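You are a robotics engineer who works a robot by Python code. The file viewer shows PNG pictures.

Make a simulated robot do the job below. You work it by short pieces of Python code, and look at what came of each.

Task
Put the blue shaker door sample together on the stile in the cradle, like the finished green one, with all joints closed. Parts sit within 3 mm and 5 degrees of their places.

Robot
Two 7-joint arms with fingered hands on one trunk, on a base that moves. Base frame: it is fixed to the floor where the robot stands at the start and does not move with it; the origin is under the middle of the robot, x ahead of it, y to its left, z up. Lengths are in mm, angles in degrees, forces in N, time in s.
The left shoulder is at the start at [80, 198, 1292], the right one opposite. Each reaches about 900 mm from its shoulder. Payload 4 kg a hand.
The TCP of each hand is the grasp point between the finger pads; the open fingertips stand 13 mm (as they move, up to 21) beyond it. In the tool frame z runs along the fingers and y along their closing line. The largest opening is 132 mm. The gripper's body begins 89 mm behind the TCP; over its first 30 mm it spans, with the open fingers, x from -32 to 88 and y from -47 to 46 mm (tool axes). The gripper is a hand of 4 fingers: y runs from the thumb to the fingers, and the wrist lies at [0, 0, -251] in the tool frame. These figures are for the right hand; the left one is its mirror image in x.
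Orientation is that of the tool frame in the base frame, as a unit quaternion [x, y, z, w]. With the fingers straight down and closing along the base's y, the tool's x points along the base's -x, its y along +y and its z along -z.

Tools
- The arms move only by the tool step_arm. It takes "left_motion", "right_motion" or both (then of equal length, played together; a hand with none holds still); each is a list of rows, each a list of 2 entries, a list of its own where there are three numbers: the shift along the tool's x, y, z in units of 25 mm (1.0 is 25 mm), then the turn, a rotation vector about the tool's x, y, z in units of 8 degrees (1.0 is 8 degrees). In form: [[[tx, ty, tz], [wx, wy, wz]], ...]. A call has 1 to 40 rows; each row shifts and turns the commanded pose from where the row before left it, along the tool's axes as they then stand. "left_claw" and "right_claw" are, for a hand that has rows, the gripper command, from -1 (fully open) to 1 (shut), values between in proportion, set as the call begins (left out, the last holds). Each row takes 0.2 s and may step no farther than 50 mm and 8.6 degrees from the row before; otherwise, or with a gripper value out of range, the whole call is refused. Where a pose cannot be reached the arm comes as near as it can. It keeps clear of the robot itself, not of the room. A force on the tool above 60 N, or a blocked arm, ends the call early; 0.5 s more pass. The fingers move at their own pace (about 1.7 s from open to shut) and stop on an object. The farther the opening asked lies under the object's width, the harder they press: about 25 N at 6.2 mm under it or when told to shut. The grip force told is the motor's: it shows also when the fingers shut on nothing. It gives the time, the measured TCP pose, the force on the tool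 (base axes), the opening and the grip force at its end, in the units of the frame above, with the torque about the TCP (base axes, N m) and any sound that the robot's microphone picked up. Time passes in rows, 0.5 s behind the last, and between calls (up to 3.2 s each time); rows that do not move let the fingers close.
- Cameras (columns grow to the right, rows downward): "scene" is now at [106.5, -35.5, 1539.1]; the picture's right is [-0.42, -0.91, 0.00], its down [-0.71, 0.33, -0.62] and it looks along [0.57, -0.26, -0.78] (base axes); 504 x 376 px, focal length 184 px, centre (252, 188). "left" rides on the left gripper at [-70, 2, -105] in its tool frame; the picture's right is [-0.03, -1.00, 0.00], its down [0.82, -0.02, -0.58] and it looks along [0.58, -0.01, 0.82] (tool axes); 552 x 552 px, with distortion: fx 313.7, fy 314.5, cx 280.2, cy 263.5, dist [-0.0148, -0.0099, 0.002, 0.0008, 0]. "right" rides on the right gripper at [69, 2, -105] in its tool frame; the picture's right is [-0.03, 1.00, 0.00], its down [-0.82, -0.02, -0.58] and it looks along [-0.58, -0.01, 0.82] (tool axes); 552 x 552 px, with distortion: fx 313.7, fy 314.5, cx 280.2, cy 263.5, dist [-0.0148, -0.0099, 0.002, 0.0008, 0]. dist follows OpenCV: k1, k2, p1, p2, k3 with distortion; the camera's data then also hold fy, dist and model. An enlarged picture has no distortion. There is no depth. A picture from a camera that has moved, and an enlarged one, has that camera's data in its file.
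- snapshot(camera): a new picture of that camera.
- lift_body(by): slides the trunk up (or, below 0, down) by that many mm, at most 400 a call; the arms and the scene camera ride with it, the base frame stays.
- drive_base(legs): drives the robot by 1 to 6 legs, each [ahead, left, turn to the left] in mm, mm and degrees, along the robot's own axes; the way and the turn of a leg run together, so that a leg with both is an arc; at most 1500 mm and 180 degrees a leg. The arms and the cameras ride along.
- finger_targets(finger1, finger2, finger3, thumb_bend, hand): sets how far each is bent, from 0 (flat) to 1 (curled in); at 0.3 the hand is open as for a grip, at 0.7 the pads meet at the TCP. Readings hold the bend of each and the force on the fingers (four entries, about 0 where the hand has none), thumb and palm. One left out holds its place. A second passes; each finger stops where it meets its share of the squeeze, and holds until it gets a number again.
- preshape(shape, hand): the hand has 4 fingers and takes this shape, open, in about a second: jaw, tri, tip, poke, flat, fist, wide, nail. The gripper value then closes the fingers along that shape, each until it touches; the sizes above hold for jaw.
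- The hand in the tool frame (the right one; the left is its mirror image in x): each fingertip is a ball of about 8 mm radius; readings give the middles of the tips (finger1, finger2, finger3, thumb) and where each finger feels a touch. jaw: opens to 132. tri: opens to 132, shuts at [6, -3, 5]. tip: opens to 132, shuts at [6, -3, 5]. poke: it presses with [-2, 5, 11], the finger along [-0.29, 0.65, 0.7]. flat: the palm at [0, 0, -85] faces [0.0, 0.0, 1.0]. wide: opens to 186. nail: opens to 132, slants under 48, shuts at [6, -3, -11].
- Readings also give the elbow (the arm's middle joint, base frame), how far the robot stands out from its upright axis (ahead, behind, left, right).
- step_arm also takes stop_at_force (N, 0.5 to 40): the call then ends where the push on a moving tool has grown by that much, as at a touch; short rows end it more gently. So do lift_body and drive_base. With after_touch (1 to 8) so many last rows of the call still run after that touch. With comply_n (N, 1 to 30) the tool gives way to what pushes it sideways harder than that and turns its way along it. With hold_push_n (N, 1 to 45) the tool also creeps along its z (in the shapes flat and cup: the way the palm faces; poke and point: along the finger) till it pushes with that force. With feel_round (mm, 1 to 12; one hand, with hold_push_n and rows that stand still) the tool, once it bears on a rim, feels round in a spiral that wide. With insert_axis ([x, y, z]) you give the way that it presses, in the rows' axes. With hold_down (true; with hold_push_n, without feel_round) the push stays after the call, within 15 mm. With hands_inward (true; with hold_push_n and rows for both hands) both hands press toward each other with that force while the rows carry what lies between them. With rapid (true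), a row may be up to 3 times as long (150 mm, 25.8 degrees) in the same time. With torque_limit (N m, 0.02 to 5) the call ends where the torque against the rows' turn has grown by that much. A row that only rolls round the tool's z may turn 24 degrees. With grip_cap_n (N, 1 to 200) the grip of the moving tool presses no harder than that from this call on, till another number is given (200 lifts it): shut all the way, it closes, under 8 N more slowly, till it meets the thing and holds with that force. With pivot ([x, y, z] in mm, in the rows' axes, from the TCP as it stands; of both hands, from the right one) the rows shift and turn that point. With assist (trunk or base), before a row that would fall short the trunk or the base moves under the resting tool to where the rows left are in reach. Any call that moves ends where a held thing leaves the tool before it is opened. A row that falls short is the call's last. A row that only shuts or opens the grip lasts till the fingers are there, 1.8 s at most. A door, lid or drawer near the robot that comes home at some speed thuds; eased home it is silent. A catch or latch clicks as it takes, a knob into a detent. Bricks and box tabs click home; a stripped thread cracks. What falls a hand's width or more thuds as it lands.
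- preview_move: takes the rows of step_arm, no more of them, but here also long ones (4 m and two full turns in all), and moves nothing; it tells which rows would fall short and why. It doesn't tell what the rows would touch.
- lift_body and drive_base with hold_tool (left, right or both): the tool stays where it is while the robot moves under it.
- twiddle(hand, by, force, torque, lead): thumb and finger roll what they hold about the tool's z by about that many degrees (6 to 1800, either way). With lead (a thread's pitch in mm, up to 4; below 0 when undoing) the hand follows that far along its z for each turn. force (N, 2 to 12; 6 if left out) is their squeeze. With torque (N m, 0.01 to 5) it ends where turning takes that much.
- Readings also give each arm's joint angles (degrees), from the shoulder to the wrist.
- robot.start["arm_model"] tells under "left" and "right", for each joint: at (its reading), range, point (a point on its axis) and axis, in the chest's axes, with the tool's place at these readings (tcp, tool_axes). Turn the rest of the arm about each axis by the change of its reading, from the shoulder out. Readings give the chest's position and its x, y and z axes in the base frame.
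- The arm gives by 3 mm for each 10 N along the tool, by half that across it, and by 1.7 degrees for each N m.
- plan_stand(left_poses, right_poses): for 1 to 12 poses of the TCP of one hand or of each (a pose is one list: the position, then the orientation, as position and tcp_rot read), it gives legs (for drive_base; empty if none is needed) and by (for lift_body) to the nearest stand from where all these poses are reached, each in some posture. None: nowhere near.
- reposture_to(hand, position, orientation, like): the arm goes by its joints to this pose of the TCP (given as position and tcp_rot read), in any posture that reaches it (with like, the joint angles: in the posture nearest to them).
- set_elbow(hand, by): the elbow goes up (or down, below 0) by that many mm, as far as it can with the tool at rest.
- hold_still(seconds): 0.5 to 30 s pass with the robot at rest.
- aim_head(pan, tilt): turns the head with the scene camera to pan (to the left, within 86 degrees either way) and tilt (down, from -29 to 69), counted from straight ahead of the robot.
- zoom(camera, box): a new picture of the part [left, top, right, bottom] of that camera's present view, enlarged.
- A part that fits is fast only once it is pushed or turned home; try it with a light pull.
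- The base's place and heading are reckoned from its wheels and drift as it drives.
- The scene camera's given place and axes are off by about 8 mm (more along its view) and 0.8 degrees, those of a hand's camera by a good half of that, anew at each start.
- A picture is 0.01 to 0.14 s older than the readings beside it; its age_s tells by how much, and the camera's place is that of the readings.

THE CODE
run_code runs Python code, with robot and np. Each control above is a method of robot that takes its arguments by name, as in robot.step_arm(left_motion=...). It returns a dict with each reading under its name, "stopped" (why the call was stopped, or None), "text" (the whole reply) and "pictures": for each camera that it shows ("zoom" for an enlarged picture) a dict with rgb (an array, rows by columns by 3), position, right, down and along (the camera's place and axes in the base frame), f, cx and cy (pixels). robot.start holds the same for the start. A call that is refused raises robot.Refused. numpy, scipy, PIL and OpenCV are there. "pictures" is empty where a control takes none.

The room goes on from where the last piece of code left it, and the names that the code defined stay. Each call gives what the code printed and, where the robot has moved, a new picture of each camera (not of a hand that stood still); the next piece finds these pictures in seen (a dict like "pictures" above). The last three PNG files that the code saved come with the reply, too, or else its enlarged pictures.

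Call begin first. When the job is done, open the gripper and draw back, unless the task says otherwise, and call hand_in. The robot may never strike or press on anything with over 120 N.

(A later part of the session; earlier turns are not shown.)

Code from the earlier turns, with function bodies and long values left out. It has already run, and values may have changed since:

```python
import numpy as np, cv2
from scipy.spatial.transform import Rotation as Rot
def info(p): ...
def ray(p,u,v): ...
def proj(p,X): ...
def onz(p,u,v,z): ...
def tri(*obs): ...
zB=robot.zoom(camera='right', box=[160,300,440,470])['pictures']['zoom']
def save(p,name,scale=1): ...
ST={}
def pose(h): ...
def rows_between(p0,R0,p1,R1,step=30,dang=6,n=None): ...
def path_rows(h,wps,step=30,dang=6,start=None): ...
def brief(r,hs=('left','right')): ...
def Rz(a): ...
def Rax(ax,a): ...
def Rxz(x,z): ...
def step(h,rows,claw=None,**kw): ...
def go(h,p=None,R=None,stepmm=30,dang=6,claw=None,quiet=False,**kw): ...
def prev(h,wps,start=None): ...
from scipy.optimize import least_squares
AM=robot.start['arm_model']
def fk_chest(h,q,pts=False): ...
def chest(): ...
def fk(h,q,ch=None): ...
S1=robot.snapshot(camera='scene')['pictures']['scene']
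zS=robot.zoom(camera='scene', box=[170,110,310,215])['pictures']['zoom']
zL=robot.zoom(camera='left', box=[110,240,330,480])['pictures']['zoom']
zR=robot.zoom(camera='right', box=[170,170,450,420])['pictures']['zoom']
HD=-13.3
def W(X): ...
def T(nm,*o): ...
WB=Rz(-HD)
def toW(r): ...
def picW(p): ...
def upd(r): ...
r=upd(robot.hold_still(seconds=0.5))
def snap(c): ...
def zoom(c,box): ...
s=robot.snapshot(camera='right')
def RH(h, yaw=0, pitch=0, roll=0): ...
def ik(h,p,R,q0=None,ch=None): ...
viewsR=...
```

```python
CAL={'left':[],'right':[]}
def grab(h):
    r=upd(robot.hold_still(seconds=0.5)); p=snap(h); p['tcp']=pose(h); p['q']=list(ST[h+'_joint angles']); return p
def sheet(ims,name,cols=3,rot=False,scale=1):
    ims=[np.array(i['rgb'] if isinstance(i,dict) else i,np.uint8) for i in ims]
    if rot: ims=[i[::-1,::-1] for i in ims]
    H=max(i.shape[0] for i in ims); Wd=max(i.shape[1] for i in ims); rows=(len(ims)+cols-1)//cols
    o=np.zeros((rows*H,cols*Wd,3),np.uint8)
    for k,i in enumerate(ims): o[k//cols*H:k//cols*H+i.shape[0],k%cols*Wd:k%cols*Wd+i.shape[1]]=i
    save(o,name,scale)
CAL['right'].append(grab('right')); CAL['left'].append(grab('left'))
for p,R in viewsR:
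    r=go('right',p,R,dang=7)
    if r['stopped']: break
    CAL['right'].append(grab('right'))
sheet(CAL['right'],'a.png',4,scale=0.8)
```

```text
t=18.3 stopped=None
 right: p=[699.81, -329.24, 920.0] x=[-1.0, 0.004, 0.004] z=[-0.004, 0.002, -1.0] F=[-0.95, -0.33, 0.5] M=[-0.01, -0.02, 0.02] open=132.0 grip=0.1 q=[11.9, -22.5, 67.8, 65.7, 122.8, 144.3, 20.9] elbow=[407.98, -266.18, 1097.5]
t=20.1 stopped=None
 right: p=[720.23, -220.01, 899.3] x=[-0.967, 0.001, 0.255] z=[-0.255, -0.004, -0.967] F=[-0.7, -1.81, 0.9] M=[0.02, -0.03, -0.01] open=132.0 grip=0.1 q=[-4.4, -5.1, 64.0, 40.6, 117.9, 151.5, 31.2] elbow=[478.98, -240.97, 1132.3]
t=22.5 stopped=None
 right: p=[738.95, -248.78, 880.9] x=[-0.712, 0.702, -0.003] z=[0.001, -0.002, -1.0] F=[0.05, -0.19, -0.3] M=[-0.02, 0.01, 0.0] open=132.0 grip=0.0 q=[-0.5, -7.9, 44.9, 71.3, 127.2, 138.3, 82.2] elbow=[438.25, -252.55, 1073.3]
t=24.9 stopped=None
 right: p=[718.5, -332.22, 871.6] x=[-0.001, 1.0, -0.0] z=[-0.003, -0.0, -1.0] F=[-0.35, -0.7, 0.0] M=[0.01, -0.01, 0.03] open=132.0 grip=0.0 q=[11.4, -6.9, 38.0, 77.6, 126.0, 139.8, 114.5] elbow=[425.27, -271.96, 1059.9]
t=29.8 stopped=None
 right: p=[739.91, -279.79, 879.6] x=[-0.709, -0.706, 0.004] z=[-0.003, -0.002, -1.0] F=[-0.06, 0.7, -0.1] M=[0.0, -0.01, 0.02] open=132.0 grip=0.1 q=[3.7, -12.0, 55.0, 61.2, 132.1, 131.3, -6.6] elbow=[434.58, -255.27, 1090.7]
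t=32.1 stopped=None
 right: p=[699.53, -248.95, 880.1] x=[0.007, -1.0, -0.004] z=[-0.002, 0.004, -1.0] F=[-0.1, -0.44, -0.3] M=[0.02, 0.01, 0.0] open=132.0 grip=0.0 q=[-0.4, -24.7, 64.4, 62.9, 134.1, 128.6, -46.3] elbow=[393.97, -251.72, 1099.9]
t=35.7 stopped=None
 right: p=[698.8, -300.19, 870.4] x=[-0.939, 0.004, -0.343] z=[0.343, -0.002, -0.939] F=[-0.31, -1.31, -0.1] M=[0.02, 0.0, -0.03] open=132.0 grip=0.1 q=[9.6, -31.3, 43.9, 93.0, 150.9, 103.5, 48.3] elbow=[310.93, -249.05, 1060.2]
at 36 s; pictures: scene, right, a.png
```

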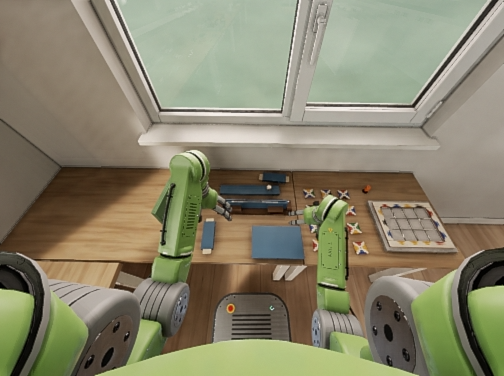

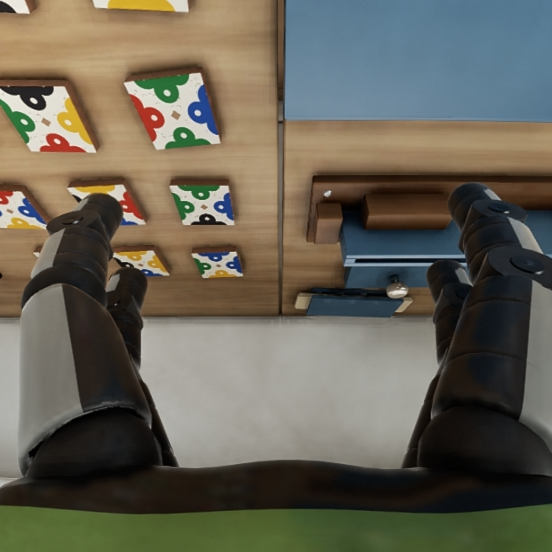

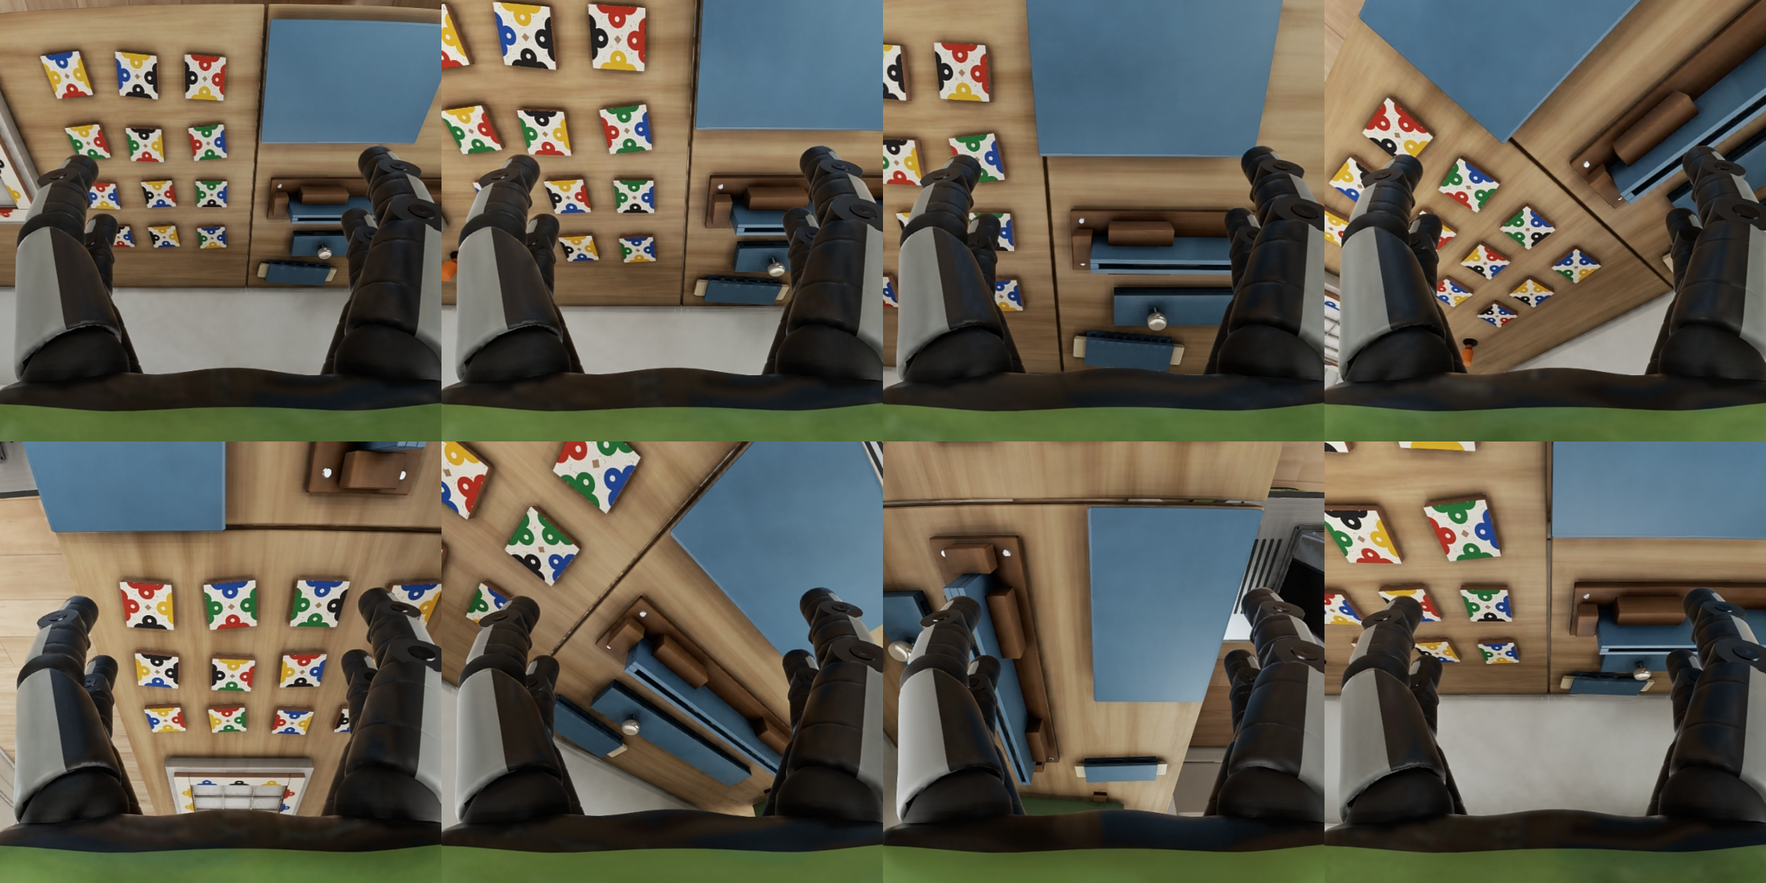

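```python
v2=[([720,-520,880],RH('right',0,-10)),([720,-560,880],RH('right',50,0)),([740,-620,880],RH('right',90,0)),([700,-480,860],RH('right',0,0,-20)),([700,-440,860],RH('right',0,-10,20)),([640,-520,930],RH('right',0,0))]
r=prev('right',v2)
if 'every row' in r['text']:
  for p,R in v2:
    r=go('right',p,R,dang=7,quiet=True)
    if r['stopped']: print(r['stopped']); break
    CAL['right'].append(grab('right'))
vL=[([660,60,920],RH('left',0,0)),([690,-120,900],RH('left',-30,0)),([690,-260,890],RH('left',-45,0)),([700,-280,880],RH('left',-90,0)),([650,-300,890],RH('left',-20,0)),([660,-280,880],RH('left',-60,15)),([680,-200,880],RH('left',-20,0,-20))]
prev('left',vL)
```

```text
every row is in reach
right fingertips at the last pose, as now bent (base frame): [[504.0, -577.0, 925.0], [539.0, -585.0, 925.0], [504.0, -729.0, 925.0], [469.0, -721.0, 925.0]]
every row is in reach
left fingertips at the last pose, as now bent (base frame): [[564.0, -401.0, 899.0], [594.0, -420.0, 899.0], [670.0, -304.0, 849.0], [640.0, -284.0, 849.0]]
at 52 s; pictures: scene, right
```

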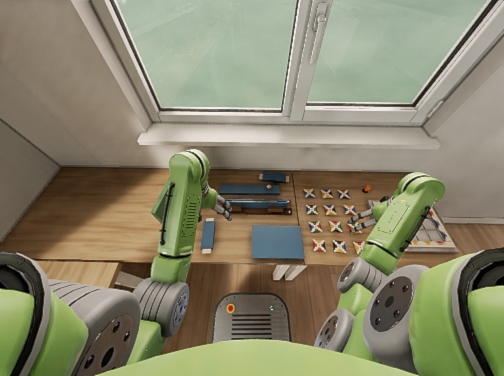

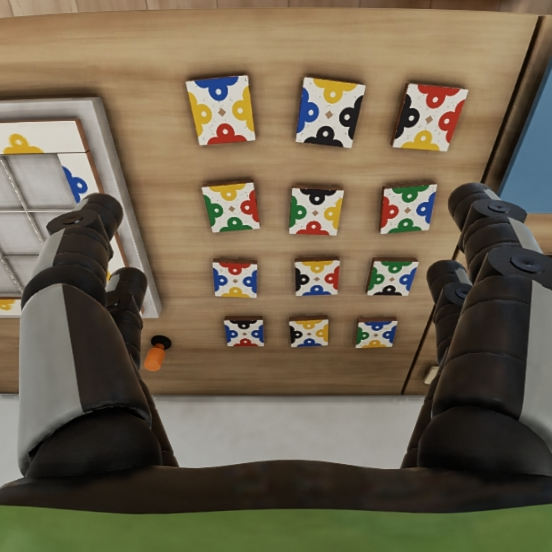

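```python
r=go('right',[540,-650,940],RH('right',-20,0),quiet=True); CAL['right'].append(grab('right'))
vL+= [([640,-330,880],RH('left',10,0)),([680,-60,900],RH('left',0,-10)),([700,60,900],RH('left',0,-10))]
r=prev('left',vL)
if 'every row' in r['text']:
  for p,R in vL:
    r=go('left',p,R,dang=7,quiet=True)
    if r['stopped']: print(r['stopped']); break
    CAL['left'].append(grab('left'))
brief(r)
sheet(CAL['left'],'a.png',4,scale=0.7); sheet(CAL['right'][8:],'b.png',4,scale=0.7)
```

```text
every row is in reach
left fingertips at the last pose, as now bent (base frame): [[661.0, -169.0, 898.0], [695.0, -177.0, 892.0], [729.0, -33.0, 892.0], [694.0, -25.0, 898.0]]
t=77.8 stopped=None
 left: p=[699.62, 59.75, 900.8] x=[0.985, 0.003, -0.172] z=[-0.172, -0.002, -0.985] F=[-0.49, -0.12, 0.3] M=[-0.04, -0.02, 0.02] open=131.8 grip=0.1 q=[-11.1, -12.3, 60.8, 54.8, 121.6, 148.7, 41.5] elbow=[441.33, 122.62, 1115.3]
 right: p=[541.62, -653.32, 938.6] x=[-0.942, 0.337, -0.001] z=[-0.0, -0.002, -1.0] F=[-0.12, 0.07, 0.8] M=[-0.03, -0.02, 0.01] open=132.0 grip=0.1 q=[62.0, -2.0, 57.3, 53.1, 127.1, 138.6, -5.4] elbow=[400.2, -386.29, 1129.3]
at 78 s; pictures: scene, right, left, a.png, b.png
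```

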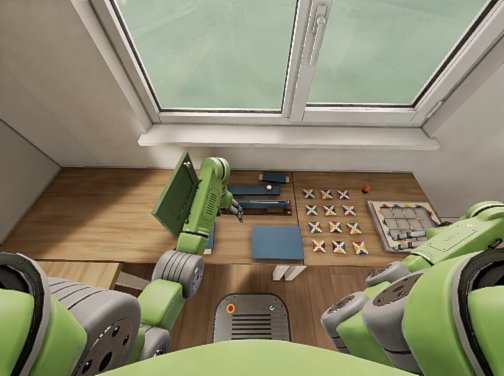

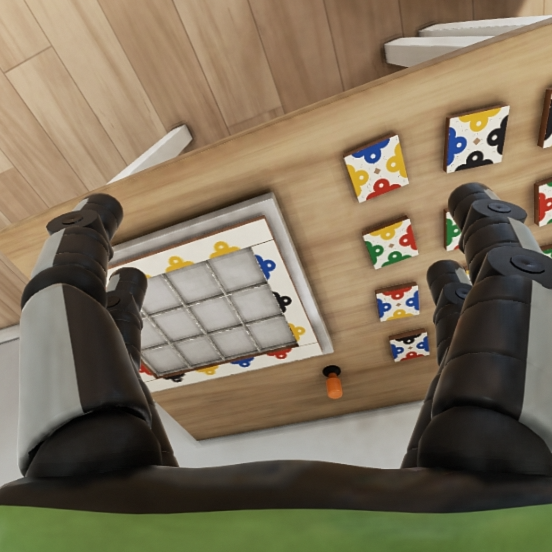

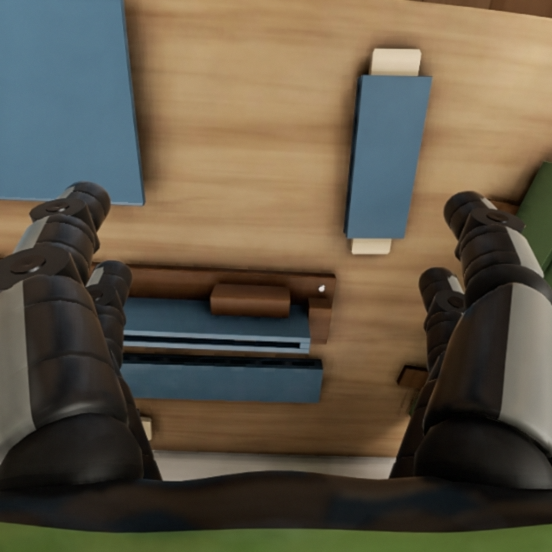

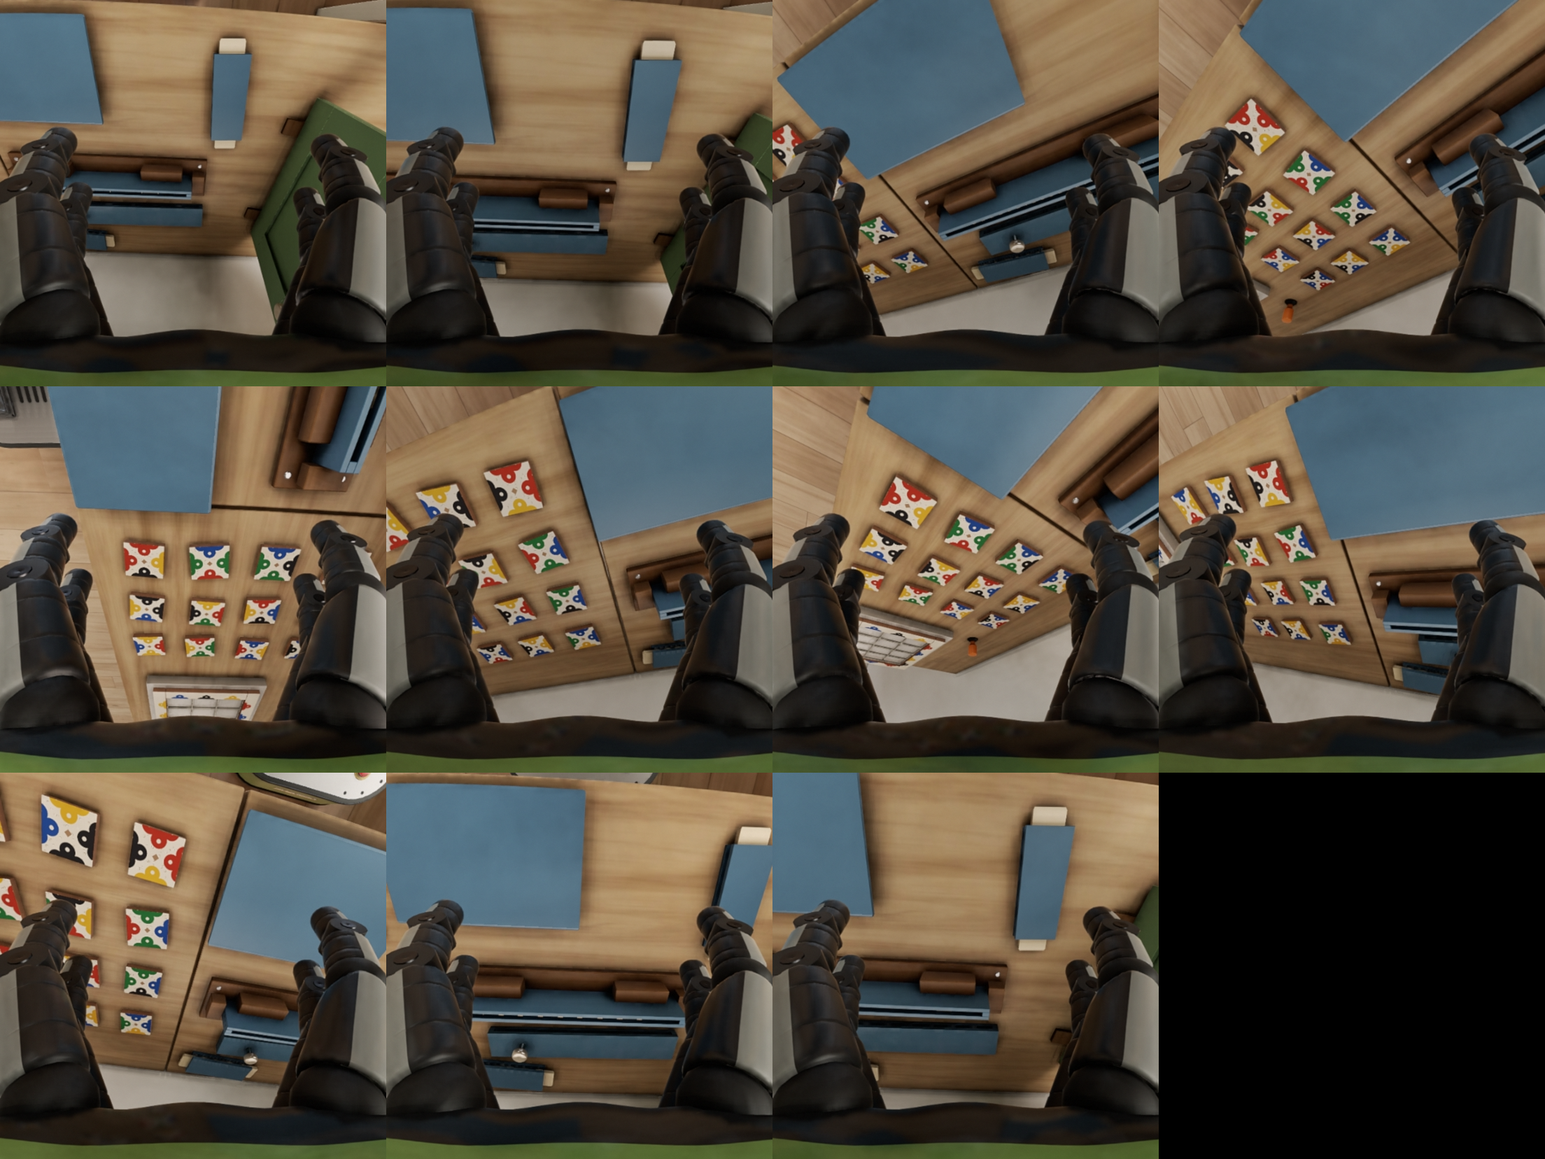

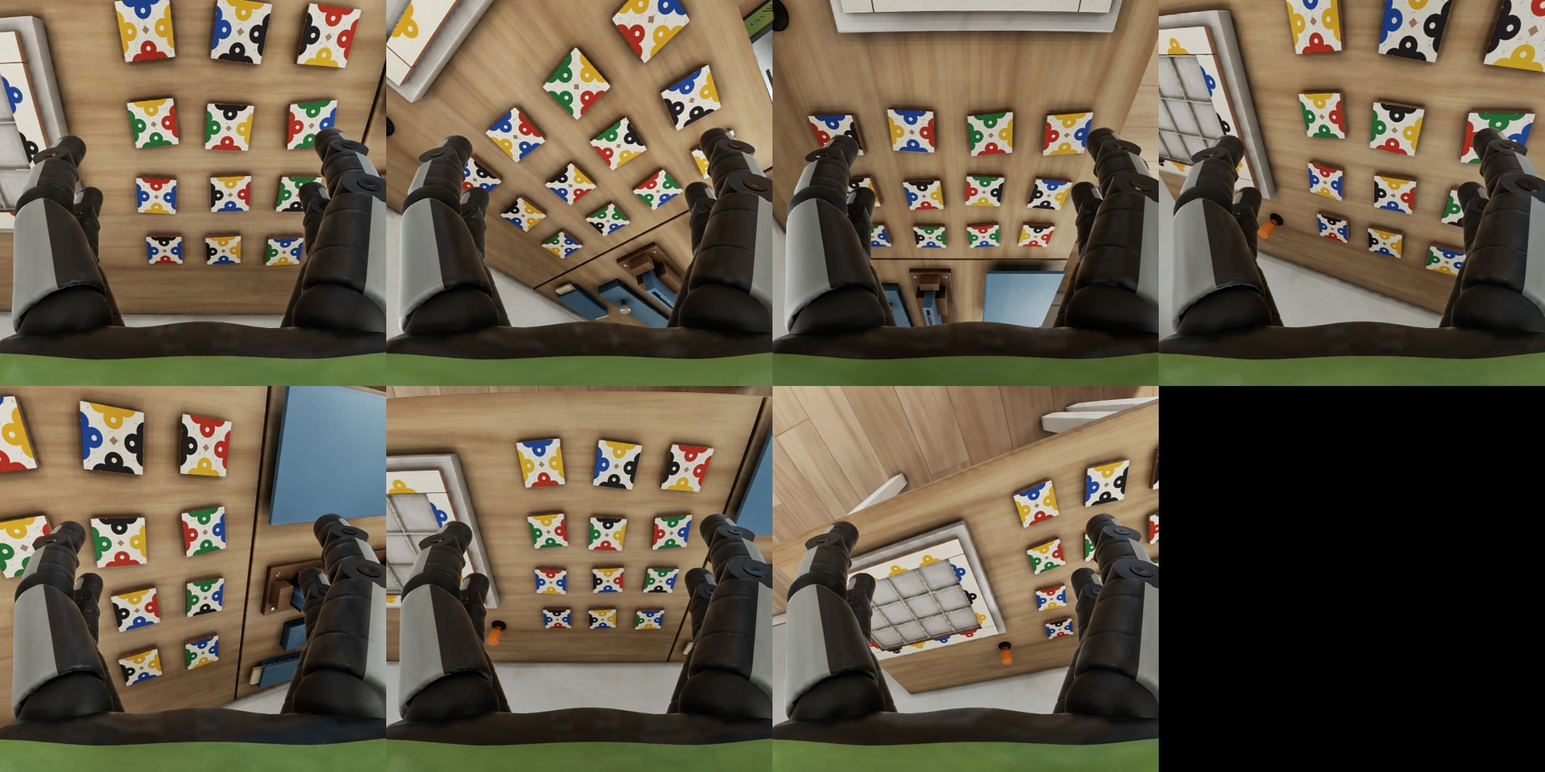

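```python
def ortho(p,c,ex,ey,hw,hh,res,interp=cv2.INTER_CUBIC):
    xs=np.arange(-hw,hw+1e-6,res); ys=np.arange(-hh,hh+1e-6,res)
    X=np.array(c,float)[None,None]+xs[None,:,None]*np.array(ex,float)+ys[:,None,None]*np.array(ey,float)
    uv=proj(p,X.reshape(-1,3)).reshape(len(ys),len(xs),2).astype(np.float32)
    return cv2.remap(np.array(p['rgb'],np.uint8),uv[...,0]-PO,uv[...,1]-PO,interp)
PO=0.5  # pixel centre convention: pixel i spans i..i+1
COR={'left':np.zeros(6),'right':np.zeros(6),'scene':np.zeros(6)}
def cor(p,c=None):
    c=COR[p['cam']] if c is None else c
    M=np.array([p['right'],p['down'],p['along']]).T
    q=dict(p); q['position']=p['position']+M@c[:3]; M2=M@Rot.from_rotvec(np.radians(c[3:6])).as_matrix()
    q['right'],q['down'],q['along']=M2.T; return q
ref=CAL['right'][13]
uvs=[(222,112),(331,115),(430,119),(231,209),(316,212),(409,210),(235,279),(317,278),(392,277),(243,332),(309,333),(376,333)]
def match(p,refp,X,srch=18,half=20,res=0.5):
    t=ortho(refp,X,[1,0,0],[0,1,0],half,half,res).astype(np.float32)
    uv=proj(p,[X+np.array([a,b,0]) for a in(-half,half) for b in(-half,half)])
    if uv.min()<0 or uv.max()>551 or (X-p['position'])@p['along']<50: return None
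    o=ortho(p,X,[1,0,0],[0,1,0],half+srch,half+srch,res).astype(np.float32)
    m=cv2.matchTemplate(o,t,cv2.TM_CCOEFF_NORMED); j,i=np.unravel_index(m.argmax(),m.shape)
    if i in(0,m.shape[1]-1) or j in(0,m.shape[0]-1): return None
    sp=lambda a,b,c:0.5*(a-c)/(a-2*b+c)
    dx=(i+sp(*m[j,i-1:i+2]))*res-srch; dy=(j+sp(*m[j-1:j+2,i]))*res-srch
    return proj(p,X+np.array([dx,dy,0]))[0], m.max()
views=[(h,p) for h in('right','left') for p in CAL[h]]
Xs=np.array([onz(ref,u,v,718) for u,v in uvs])
def collect(Xs,srch):
    obs=[]
    for k,(h,p) in enumerate(views):
        for j,X in enumerate(Xs):
            m=match(cor(p),cor(ref),X,srch)
            if m and m[1]>0.88: obs.append((k,j,m[0]))
    return obs
def ba(obs,Xs,sp=0.5,sr=0.08):
    nv=len(views)
    def f(x):
        C={'right':x[:6],'left':x[6:12]}; X=x[12:12+Xs.size].reshape(-1,3); D=x[12+Xs.size:].reshape(nv,6)
        out=[]
        for k,(h,p) in enumerate(views):
            o=[(j,uv) for kk,j,uv in obs if kk==k]
            if o: out.append(((proj(cor(p,C[h]+D[k]),X[[j for j,_ in o]])-np.array([uv for _,uv in o]))/0.25).ravel())
        out.append((D/np.array([sp]*3+[sr]*3)).ravel()); out.append(x[:12]/np.tile([5,5,5,.6,.6,.6],2))
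        return np.concatenate(out)
    s=least_squares(f,np.r_[COR['right'],COR['left'],Xs.ravel(),np.zeros(nv*6)],loss='soft_l1',f_scale=2)
    return s
for it,srch in enumerate((18,8,5)):
    obs=collect(Xs,srch); s=ba(obs,Xs)
    COR['right']=s.x[:6]; COR['left']=s.x[6:12]; Xs=s.x[12:48].reshape(-1,3)
    print(len(obs),'rms px',np.sqrt(np.mean(s.fun[:2*len(obs)]**2))*.25,COR)
print(Xs); D=s.x[48:].reshape(-1,6); print(D)
print('sd',np.sqrt(np.diag(np.linalg.inv(s.jac.T@s.jac)))[:15])
```

```text
156 rms px 0.045641298473455424 {'left': array([ 0.39,  1.78, -3.35,  0.15,  0.25, -0.07]), 'right': array([-1.1 ,  0.54, -6.19, -0.06, -0.26,  0.15]), 'scene': array([0., 0., 0., 0., 0., 0.])}
156 rms px 0.04490856122722147 {'left': array([ 0.35,  1.78, -3.38,  0.15,  0.26, -0.06]), 'right': array([-1.1 ,  0.54, -6.19, -0.06, -0.26,  0.15]), 'scene': array([0., 0., 0., 0., 0., 0.])}
154 rms px 0.04389841548240564 {'left': array([ 0.38,  1.77, -3.39,  0.15,  0.25, -0.07]), 'right': array([-1.14,  0.54, -6.2 , -0.06, -0.25,  0.15]), 'scene': array([0., 0., 0., 0., 0., 0.])}
[[ 613.83 -577.16  720.64]
 [ 619.77 -474.92  720.7 ]
 [ 625.64 -380.73  720.74]
 [ 713.13 -580.66  720.59]
 [ 719.88 -485.65  720.59]
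 [ 720.26 -381.81  720.61]
 [ 812.24 -587.43  720.43]
 [ 813.74 -481.2   720.49]
 [ 814.9  -384.4   720.53]
 [ 912.02 -587.02  720.34]
 [ 916.9  -489.43  720.36]
 [ 919.62 -389.86  720.43]]
[[ 0.08  0.04 -0.27 -0.   -0.01 -0.  ]
 [-0.12 -0.33 -0.01  0.05  0.   -0.02]
 [ 0.16  0.19  0.2  -0.04  0.03 -0.  ]
 [-0.02 -0.38 -0.7   0.01 -0.03  0.03]
 [ 0.03  0.01 -0.43 -0.02  0.02 -0.04]
 [-0.3   0.1  -0.1  -0.01 -0.04 -0.02]
 [ 0.   -0.   -0.   -0.   -0.   -0.  ]
 [-0.08  0.04  0.4   0.    0.02 -0.  ]
 [-0.57 -0.13  0.64  0.02 -0.08  0.05]
 [ 0.41 -0.05 -0.66  0.    0.08  0.02]
 [ 0.26  0.22  0.4  -0.    0.03  0.01]
 [ 0.41  0.03 -0.05 -0.01  0.02 -0.01]
 [-0.2   0.14  0.74  0.02 -0.   -0.04]
 [-0.27 -0.4  -0.56  0.03 -0.05  0.  ]
 [ 0.17  0.54  0.32 -0.05  0.01  0.03]
 [-0.   -0.    0.    0.   -0.   -0.  ]
 [-0.    0.   -0.   -0.    0.    0.  ]
 [ 0.02  0.29 -0.03 -0.05  0.   -0.02]
 [ 0.78 -0.13 -0.41 -0.01  0.11 -0.02]
 [-0.11 -0.16  0.17  0.03 -0.02 -0.01]
 [-0.27  0.22  0.12  0.01 -0.02 -0.  ]
 [ 0.12  0.02  0.44  0.03  0.03 -0.  ]
 [-0.22  0.04  0.15 -0.01 -0.03  0.04]
 [-0.17 -0.25 -0.53  0.01 -0.05  0.02]
 [ 0.    0.    0.    0.    0.    0.  ]
 [ 0.    0.    0.    0.    0.    0.  ]]
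sd [0.39 0.56 0.75 0.06 0.06 0.07 0.52 0.67 0.79 0.07 0.08 0.08 0.38 0.39 0.87]
at 78 s; pictures: none, as the robot has not moved
```

```python
def zc(c,X,size=100):
    # zoom about a world point; corrected camera
    p=cor(snap(c)); u,v=proj(p,X)[0]; Wd=p['rgb'].shape[1]; H=p['rgb'].shape[0]
    sx=size; sy=size*H/Wd
    u=np.clip(u,sx/2,Wd-sx/2); v=np.clip(v,sy/2,H-sy/2)
    return cor(zoom(c,[u-sx/2,v-sy/2,u+sx/2,v+sy/2]))
A1=zc('left',[850,90,765],100); A2=zc('left',[615,160,730],110); A3=zc('left',[755,160,730],110)
```

```text
at 78 s; pictures: 118_zoom.png, 120_zoom.png, 122_zoom.png
```

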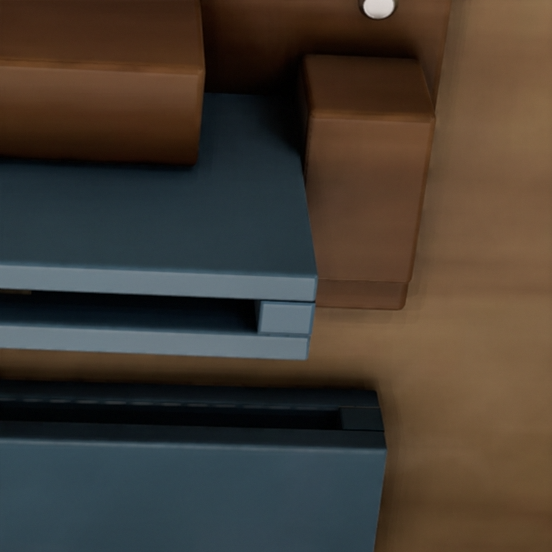

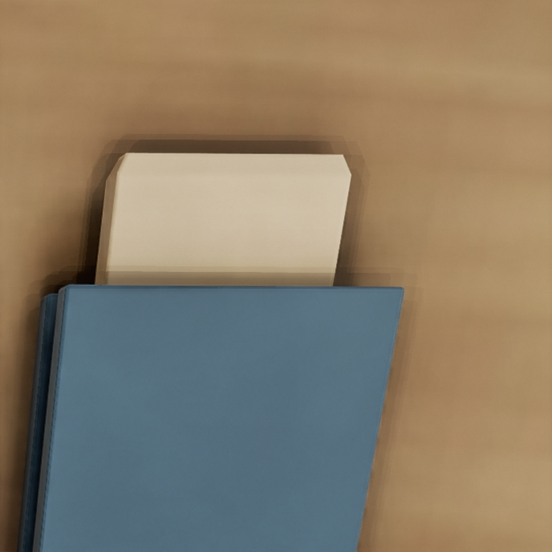

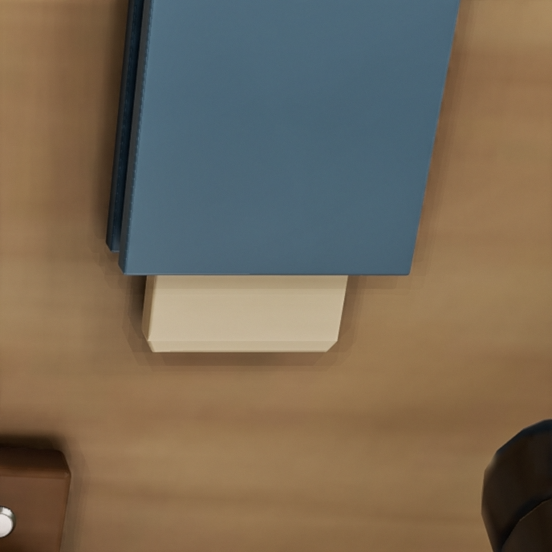

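```python
def T(nm,*o):
    X,e=tri(*o); print(nm,X,e); return X
def chz(dz=0,dx=0,dy=0):
    c,C=chest(); return c+np.array([dx,dy,dz]),C
def ikp(h,p,R,dz=0,dx=0,dy=0,q0=None):
    q,e=ik(h,np.array(p,float),R,q0,chz(dz,dx,dy)); P=fk(h,q,chz(dz,dx,dy))[2]
    print(h,p,'dz',dz,'err %.1f'%e,'q',q.round(0),'elbow',P[3].round(0),'wrist',P[5].round(0)); return q
for dz in(0,-100,-150,-200):
    ikp('left',[915,70,830],RH('left',0,0),dz); ikp('right',[915,-220,830],RH('right',0,0),dz); ikp('right',[700,-260,850],RH('right',0,0),dz)
```

```text
left [915, 70, 830] dz 0 err 3.0 q [ -7.  64. -12.  19. 156.  84.  73.] elbow [ 635.  105. 1214.] wrist [ 910.   71. 1082.]
right [915, -220, 830] dz 0 err 1.5 q [ -3.  65. -12.  19. 156.  84.  69.] elbow [ 636. -235. 1214.] wrist [ 912. -220. 1082.]
right [700, -260, 850] dz 0 err 0.0 q [  1. -17.  46.  73. 134. 128.  43.] elbow [ 394. -253. 1071.] wrist [ 700. -260. 1101.]
left [915, 70, 830] dz -100 err 0.0 q [ -7.  44.  20.  30. 142. 115.  59.] elbow [ 611.  108. 1097.] wrist [ 915.   70. 1081.]
right [915, -220, 830] dz -100 err 0.0 q [ -3.  43.  19.  33. 141. 117.  54.] elbow [ 608. -237. 1091.] wrist [ 915. -220. 1081.]
right [700, -260, 850] dz -100 err 0.0 q [  1. -21.  64.  72. 115. 154.  24.] elbow [ 408. -253. 1005.] wrist [ 700. -260. 1101.]
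left [915, 70, 830] dz -150 err 0.0 q [ -7.  42.  27.  32. 136. 126.  53.] elbow [ 611.  108. 1059.] wrist [ 915.   70. 1081.]
right [915, -220, 830] dz -150 err 0.0 q [ -3.  42.  25.  35. 134. 128.  47.] elbow [ 610. -236. 1053.] wrist [ 915. -220. 1081.]
right [700, -260, 850] dz -150 err 0.0 q [  1. -27.  81.  62. 108. 161.  17.] elbow [ 413. -253.  993.] wrist [ 700. -260. 1101.]
left [915, 70, 830] dz -200 err 0.0 q [ -7.  43.  32.  32. 129. 136.  46.] elbow [ 615.  108. 1029.] wrist [ 915.   70. 1081.]
right [915, -220, 830] dz -200 err 0.0 q [ -3.  43.  30.  36. 127. 138.  40.] elbow [ 614. -236. 1021.] wrist [ 915. -220. 1081.]
right [700, -260, 850] dz -200 err 7.2 q [  1. -30.  95.  55. 106. 164.  14.] elbow [ 411. -253.  976.] wrist [ 694. -260. 1097.]
at 78 s; pictures: none, as the robot has not moved
```

```python
go('right',[740,-260,870],RH('right',0,0))
r=upd(robot.lift_body(by=-100,hold_tool='both')); brief(r); print(ST['chest position'])
B1=zc('right',[850,-230,765],110); B2=zc('right',[1080,-180,730],130)
Sn=snap('scene'); S1w=picW(S1); S1w['cam']='scene'
sheet([S1w,Sn],'a.png',1,scale=2)
```

```text
t=82.4 stopped=None
 right: p=[742.34, -257.02, 869.3] x=[-1.0, 0.002, -0.002] z=[0.002, -0.002, -1.0] F=[0.4, 0.92, 0.3] M=[0.03, -0.0, -0.01] open=132.0 grip=0.1 q=[0.8, -6.2, 40.7, 71.4, 130.2, 134.0, 39.5] elbow=[433.82, -253.81, 1075.2]
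t=85.2 stopped=None
 left: p=[699.94, 60.13, 900.9] x=[0.985, 0.003, -0.172] z=[-0.172, -0.0, -0.985] F=[0.32, 0.38, 0.5] M=[-0.0, 0.02, -0.03] open=131.8 grip=0.1 q=[-11.2, -13.4, 65.4, 54.1, 115.5, 155.7, 35.6] elbow=[444.06, 123.67, 1101.8]
 right: p=[741.34, -257.15, 870.0] x=[-1.0, 0.002, -0.002] z=[0.002, -0.002, -1.0] F=[0.37, 0.19, -0.2] M=[0.01, -0.03, 0.02] open=132.0 grip=0.0 q=[0.8, -5.1, 40.2, 74.7, 125.0, 141.2, 34.3] elbow=[436.56, -254.08, 1054.8]
[251.36, -53.1, 1338.1]
at 85 s; pictures: scene, right, a.png
```

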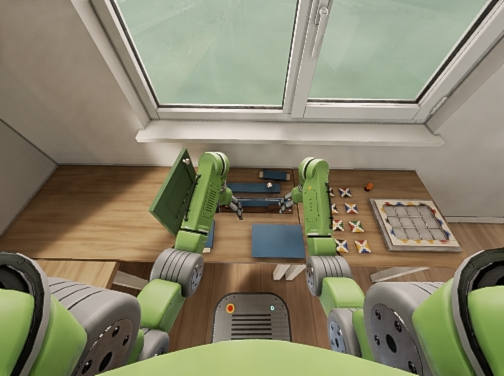

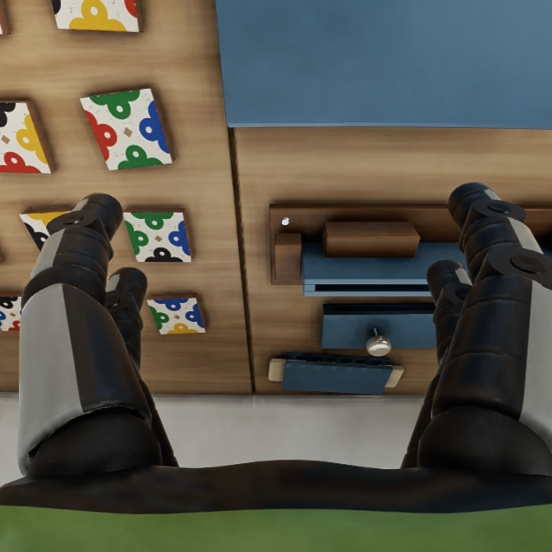

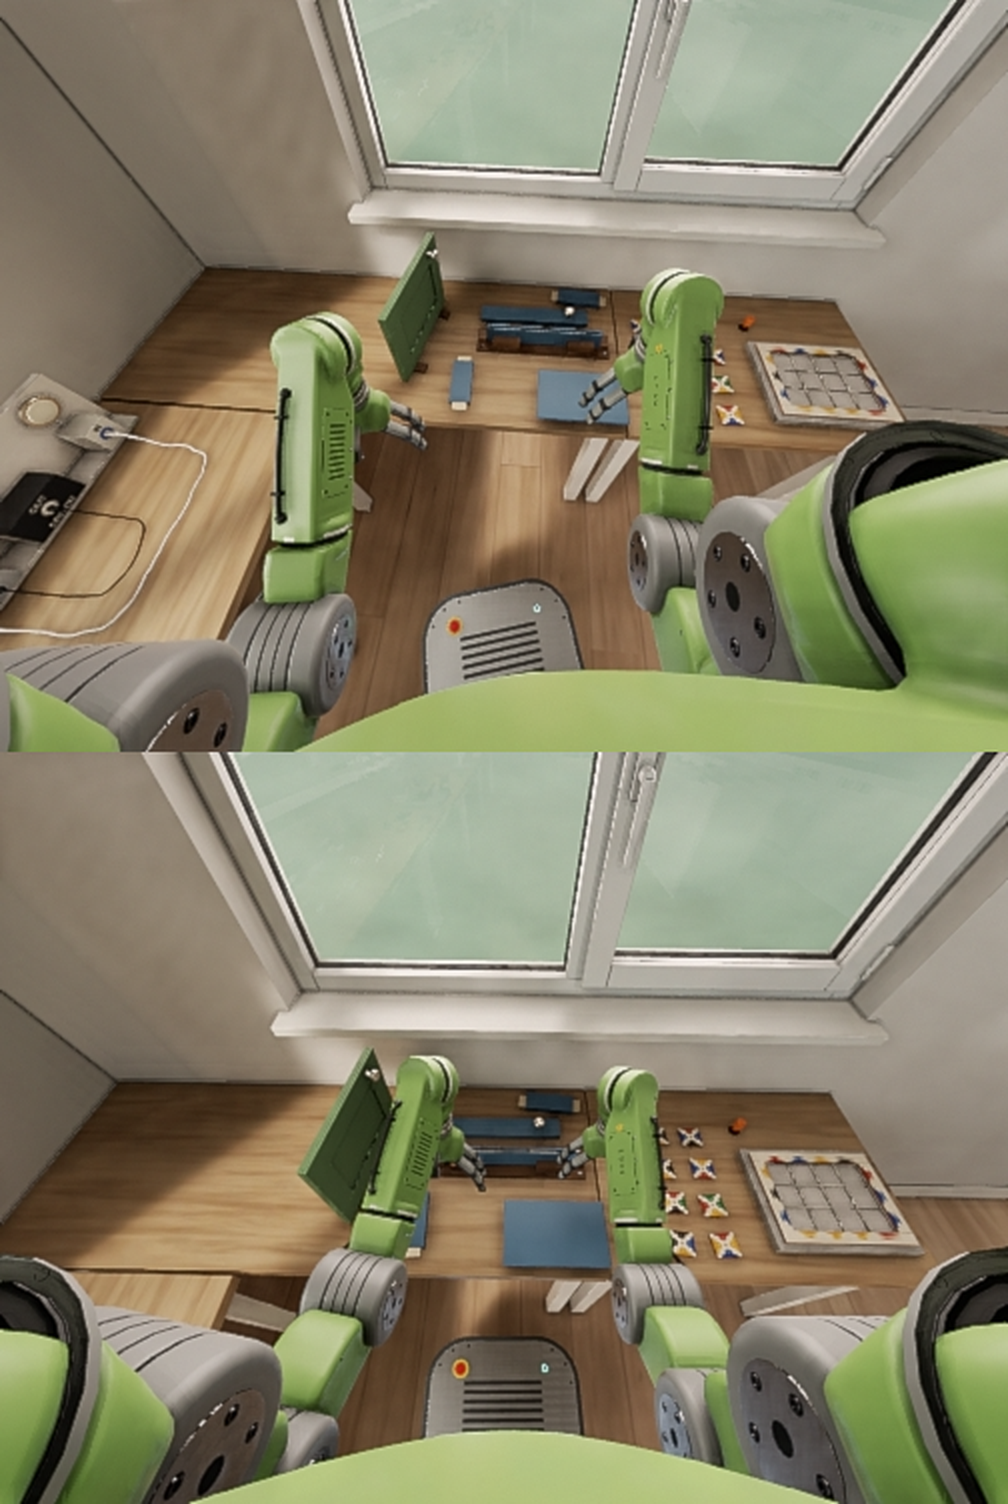

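```python
print(r['text'][-700:])
print(fk('right',ST['right_joint angles'])[0],ST['right_position'])
T('sill L front top',(S1w,349/2,212/2),(Sn,273/2,(1024-752)/2))
T('sill R front top',(S1w,885/2,240/2),(Sn,888/2,(1031-752)/2))
T('sill L back',(S1w,363/2,200/2),(Sn,288/2,(1010-752)/2))
T('green top far',(S1w,429/2,233/2),(Sn,370/2,(1049-752)/2))
T('green top near',(S1w,380/2,320/2),(Sn,301/2,(1172-752)/2))
T('desk back L',(S1w,205/2,267/2),(Sn,117/2,(1081-752)/2))
T('desk back R',(S1w,833/2,301/2),(Sn,831/2,(1093-752)/2))
sheet([B1,B2],'a.png',2)
```

```text
right_opening: 132.0
right_grasp_force: 0.0
right_shape: jaw
right_bend: [0.3, 0.3, 0.3, 0.3]
right_finger forces: [0.1, 0.0, 0.0, 0.0, 0.0, 0.1]
right_fingertips: [[18.3, 74.4, 4.5], [-17.8, 74.5, 5.2], [-18.0, -74.1, 5.6], [18.7, -73.9, 5.0]]
right_joint angles: [0.8, -5.1, 40.2, 74.7, 125.0, 141.2, 34.3]
right_elbow: [366.4, -347.7, 1054.8]
right hand out of reach, approached as far as the arm can: row 1
trunk travel left (down, up): [-747.0, 93.0]
robot x, y, heading: [226.5, -109.2, -13.1]
stands out: [556.0, 275.0, 277.0, 287.0]
chest position: [232.4, -109.5, 1338.1]
chest axes: [[0.9725, -0.2331, -0.0021], [0.2331, 0.9725, 0.0002], [0.002, -0.0007, 1.0]]
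head pan, tilt: [-0.1, 54.9]
[ 740.17 -258.05  871.97] [741.34, -257.15, 870.0]
sill L front top [1122.23  534.86  961.08] [2.75 2.75]
sill R front top [ 1086.1  -1018.27   956.91] [4.22 4.22]
sill L back [1138.72  487.44  990.98] [2.5 2.5]
green top far [1039.64  275.82  953.34] [5.94 5.94]
green top near [700.73 337.44 949.48] [2.09 2.09]
desk back L [1182.45 1206.17  681.36] [0.89 0.89]
desk back R [ 1064.65 -1018.27   743.19] [4.97 4.97]
at 85 s; pictures: a.png
```

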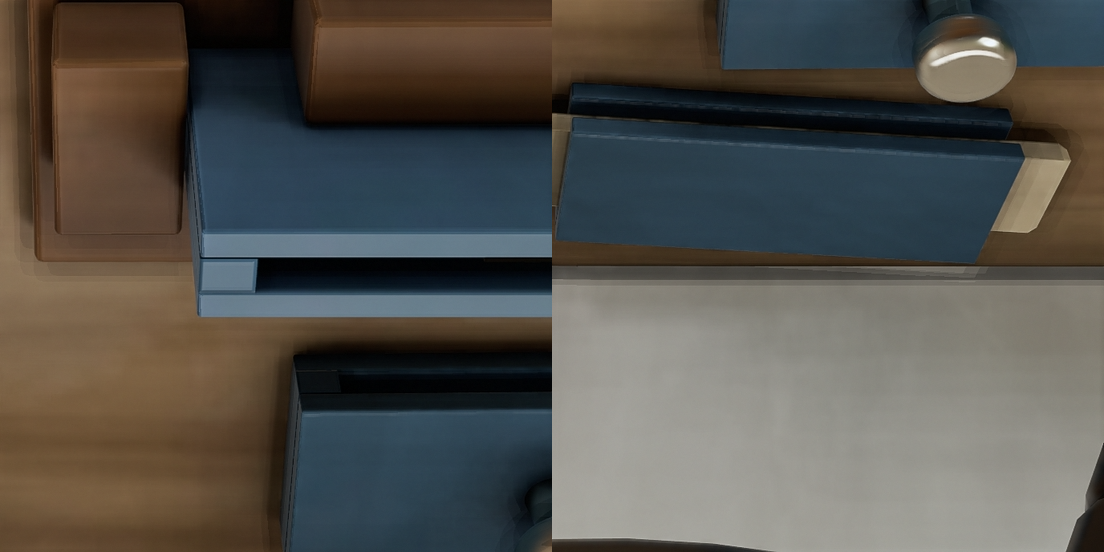

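```python
def extra(r):
    out=[]
    for l in r.get('text','').split('\n'):
        k=l.split(':')[0]
        if k not in r: out.append(l)
    return ' | '.join(out)
_b=brief
def brief(r,hs=('left','right')):
    _b(r,hs); e=extra(r)
    print('  chest',ST['chest position'],e)
def both(pl=None,Rl=None,pr=None,Rr=None,stepmm=30,dang=6,**kw):
    a=pose('left'); b=pose('right')
    pl=a[0] if pl is None else np.array(pl,float); pr=b[0] if pr is None else np.array(pr,float); Rl=a[1] if Rl is None else Rl; Rr=b[1] if Rr is None else Rr
    n=max(len(rows_between(*a,pl,Rl,stepmm,dang)),len(rows_between(*b,pr,Rr,stepmm,dang)))
    r=upd(robot.step_arm(left_motion=rows_between(*a,pl,Rl,n=n),right_motion=rows_between(*b,pr,Rr,n=n),**kw)); brief(r); return r
both([780,50,930],RH('left',0,0),[780,-250,930],RH('right',0,0))
r=upd(robot.lift_body(by=-90)); brief(r)
go('left',[915,60,840],RH('left',0,0))
C1=zc('left',[850,70,765],200); C2=zc('left',[970,60,735],200)
```

```text
t=86.4 stopped=None
 left: p=[779.56, 50.18, 929.0] x=[1.0, 0.004, -0.006] z=[-0.006, -0.001, -1.0] F=[0.1, 0.44, 0.2] M=[0.01, 0.03, -0.02] open=131.8 grip=0.1 q=[-11.6, 0.2, 55.5, 55.0, 123.2, 143.8, 45.2] elbow=[482.88, 112.91, 1105.9]
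 right: p=[779.38, -251.14, 932.1] x=[-1.0, 0.004, -0.004] z=[0.004, -0.002, -1.0] F=[-0.25, -0.26, 0.7] M=[-0.01, -0.0, 0.0] open=132.0 grip=0.0 q=[-0.2, 1.4, 47.8, 65.1, 116.9, 151.3, 27.2] elbow=[483.59, -248.72, 1092.4]
  chest [251.76, -53.93, 1342.5] 
t=88.2 stopped=None
 left: p=[780.31, 49.64, 840.1] x=[1.0, 0.006, 0.0] z=[0.0, 0.0, -1.0] F=[0.36, -0.64, 0.3] M=[-0.02, -0.01, -0.01] open=131.8 grip=0.1 q=[-11.6, -0.3, 56.3, 54.8, 123.4, 143.4, 45.5] elbow=[481.54, 112.49, 1019.1]
 right: p=[778.4, -251.78, 840.2] x=[-1.0, 0.002, -0.004] z=[0.004, -0.002, -1.0] F=[-0.14, -1.57, -0.7] M=[0.03, 0.04, 0.01] open=132.0 grip=0.1 q=[-0.1, 1.9, 46.9, 66.1, 115.9, 152.5, 26.1] elbow=[485.53, -252.58, 998.4]
  chest [251.63, -54.27, 1250.3] 
t=90.2 stopped=None
 left: p=[913.13, 58.95, 836.8] x=[1.0, -0.004, -0.0] z=[-0.0, 0.002, -1.0] F=[-0.01, -0.41, -0.5] M=[-0.01, -0.01, -0.01] open=131.8 grip=0.0 q=[-8.2, 41.7, 22.7, 33.3, 138.5, 120.6, 56.8] elbow=[606.59, 106.4, 1087.9]
  chest [251.84, -53.4, 1249.6]
at 90 s; pictures: scene, right, left, 135_zoom.png, 137_zoom.png
```

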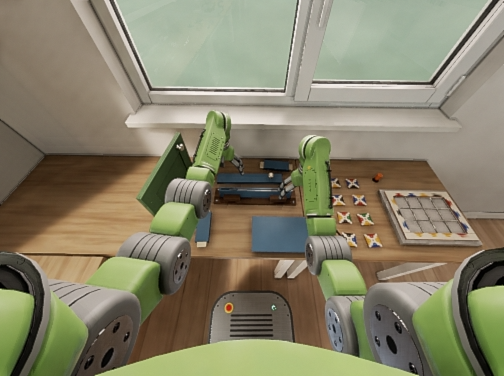

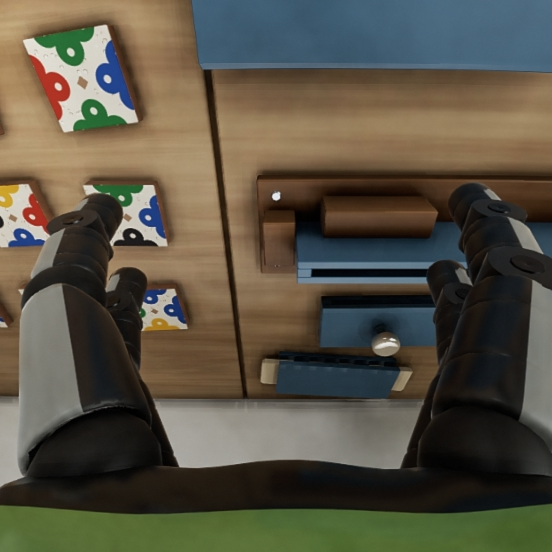

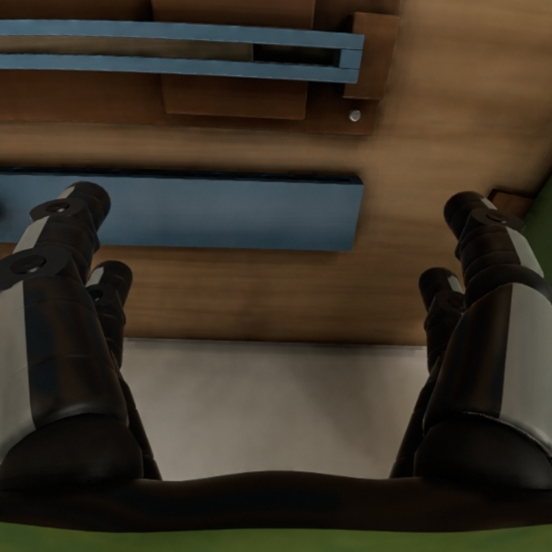

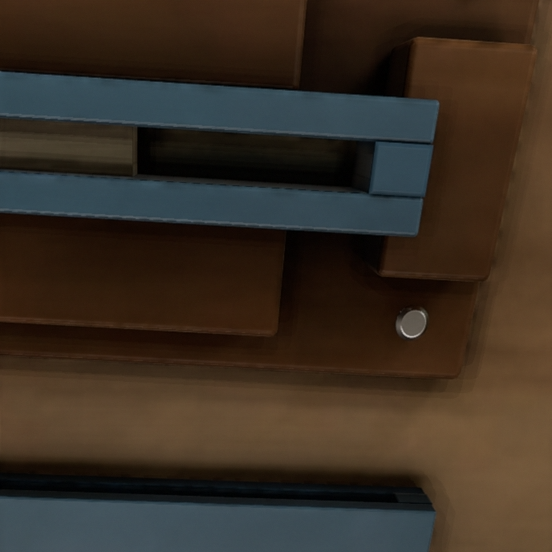

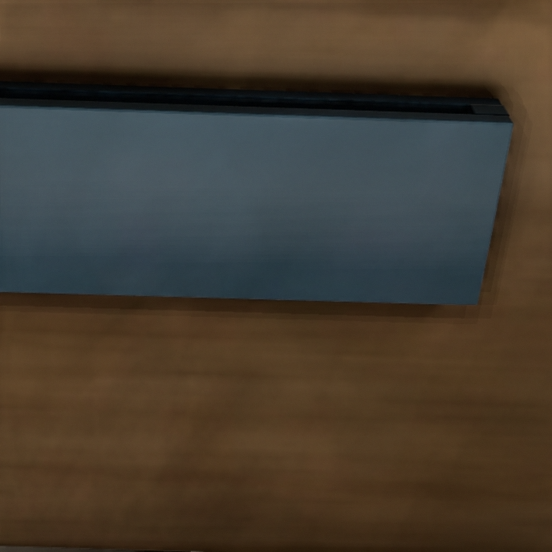

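```python
T('stile L near',(A1,317,275),(C1,439,100)); T('stile L far',(A1,306,359),(C1,417,236))
T('filler near',(A1,262,301),(C1,376,141)); T('filler far',(A1,258,333),(C1,369,194))
T('kstile L near top',(A1,386,447),(C2,512,123),(C1,434,511))
go('left',[760,60,870],RH('left',0,0))
go('right',[915,-190,840],RH('right',0,0))
D1=zc('right',[850,-200,765],200); D2=zc('right',[970,-180,735],220); D3=zc('right',[1070,-180,735],270)
```

```text
stile L near [837.94  95.09 778.91] [0.35 0.35]
stile L far [856.92  94.67 778.39] [0.25 0.25]
filler near [843.55  85.79 779.2 ] [0.47 0.47]
filler far [850.92  85.61 778.82] [0.42 0.42]
kstile L near top [925.71 121.4  727.23] [0.66 0.22 0.44]
t=91.9 stopped=None
 left: p=[760.59, 60.91, 874.9] x=[1.0, -0.004, 0.008] z=[0.008, 0.001, -1.0] F=[0.38, -0.73, 0.7] M=[-0.04, -0.02, 0.02] open=131.8 grip=0.0 q=[-10.8, -6.6, 66.4, 55.2, 115.7, 152.7, 36.5] elbow=[468.85, 114.02, 1033.5]
  chest [252.06, -53.04, 1250.6] 
t=93.6 stopped=None
 right: p=[916.04, -186.36, 839.2] x=[-1.0, -0.006, 0.006] z=[-0.006, 0.003, -1.0] F=[-1.0, -0.55, 0.2] M=[0.01, -0.01, -0.01] open=132.0 grip=0.0 q=[-6.4, 46.1, 12.0, 41.8, 136.5, 124.5, 52.4] elbow=[606.09, -219.25, 1074.3]
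  chest [253.46, -53.32, 1249.7]
at 94 s; pictures: scene, right, left, 142_zoom.png, 144_zoom.png, 146_zoom.png
```

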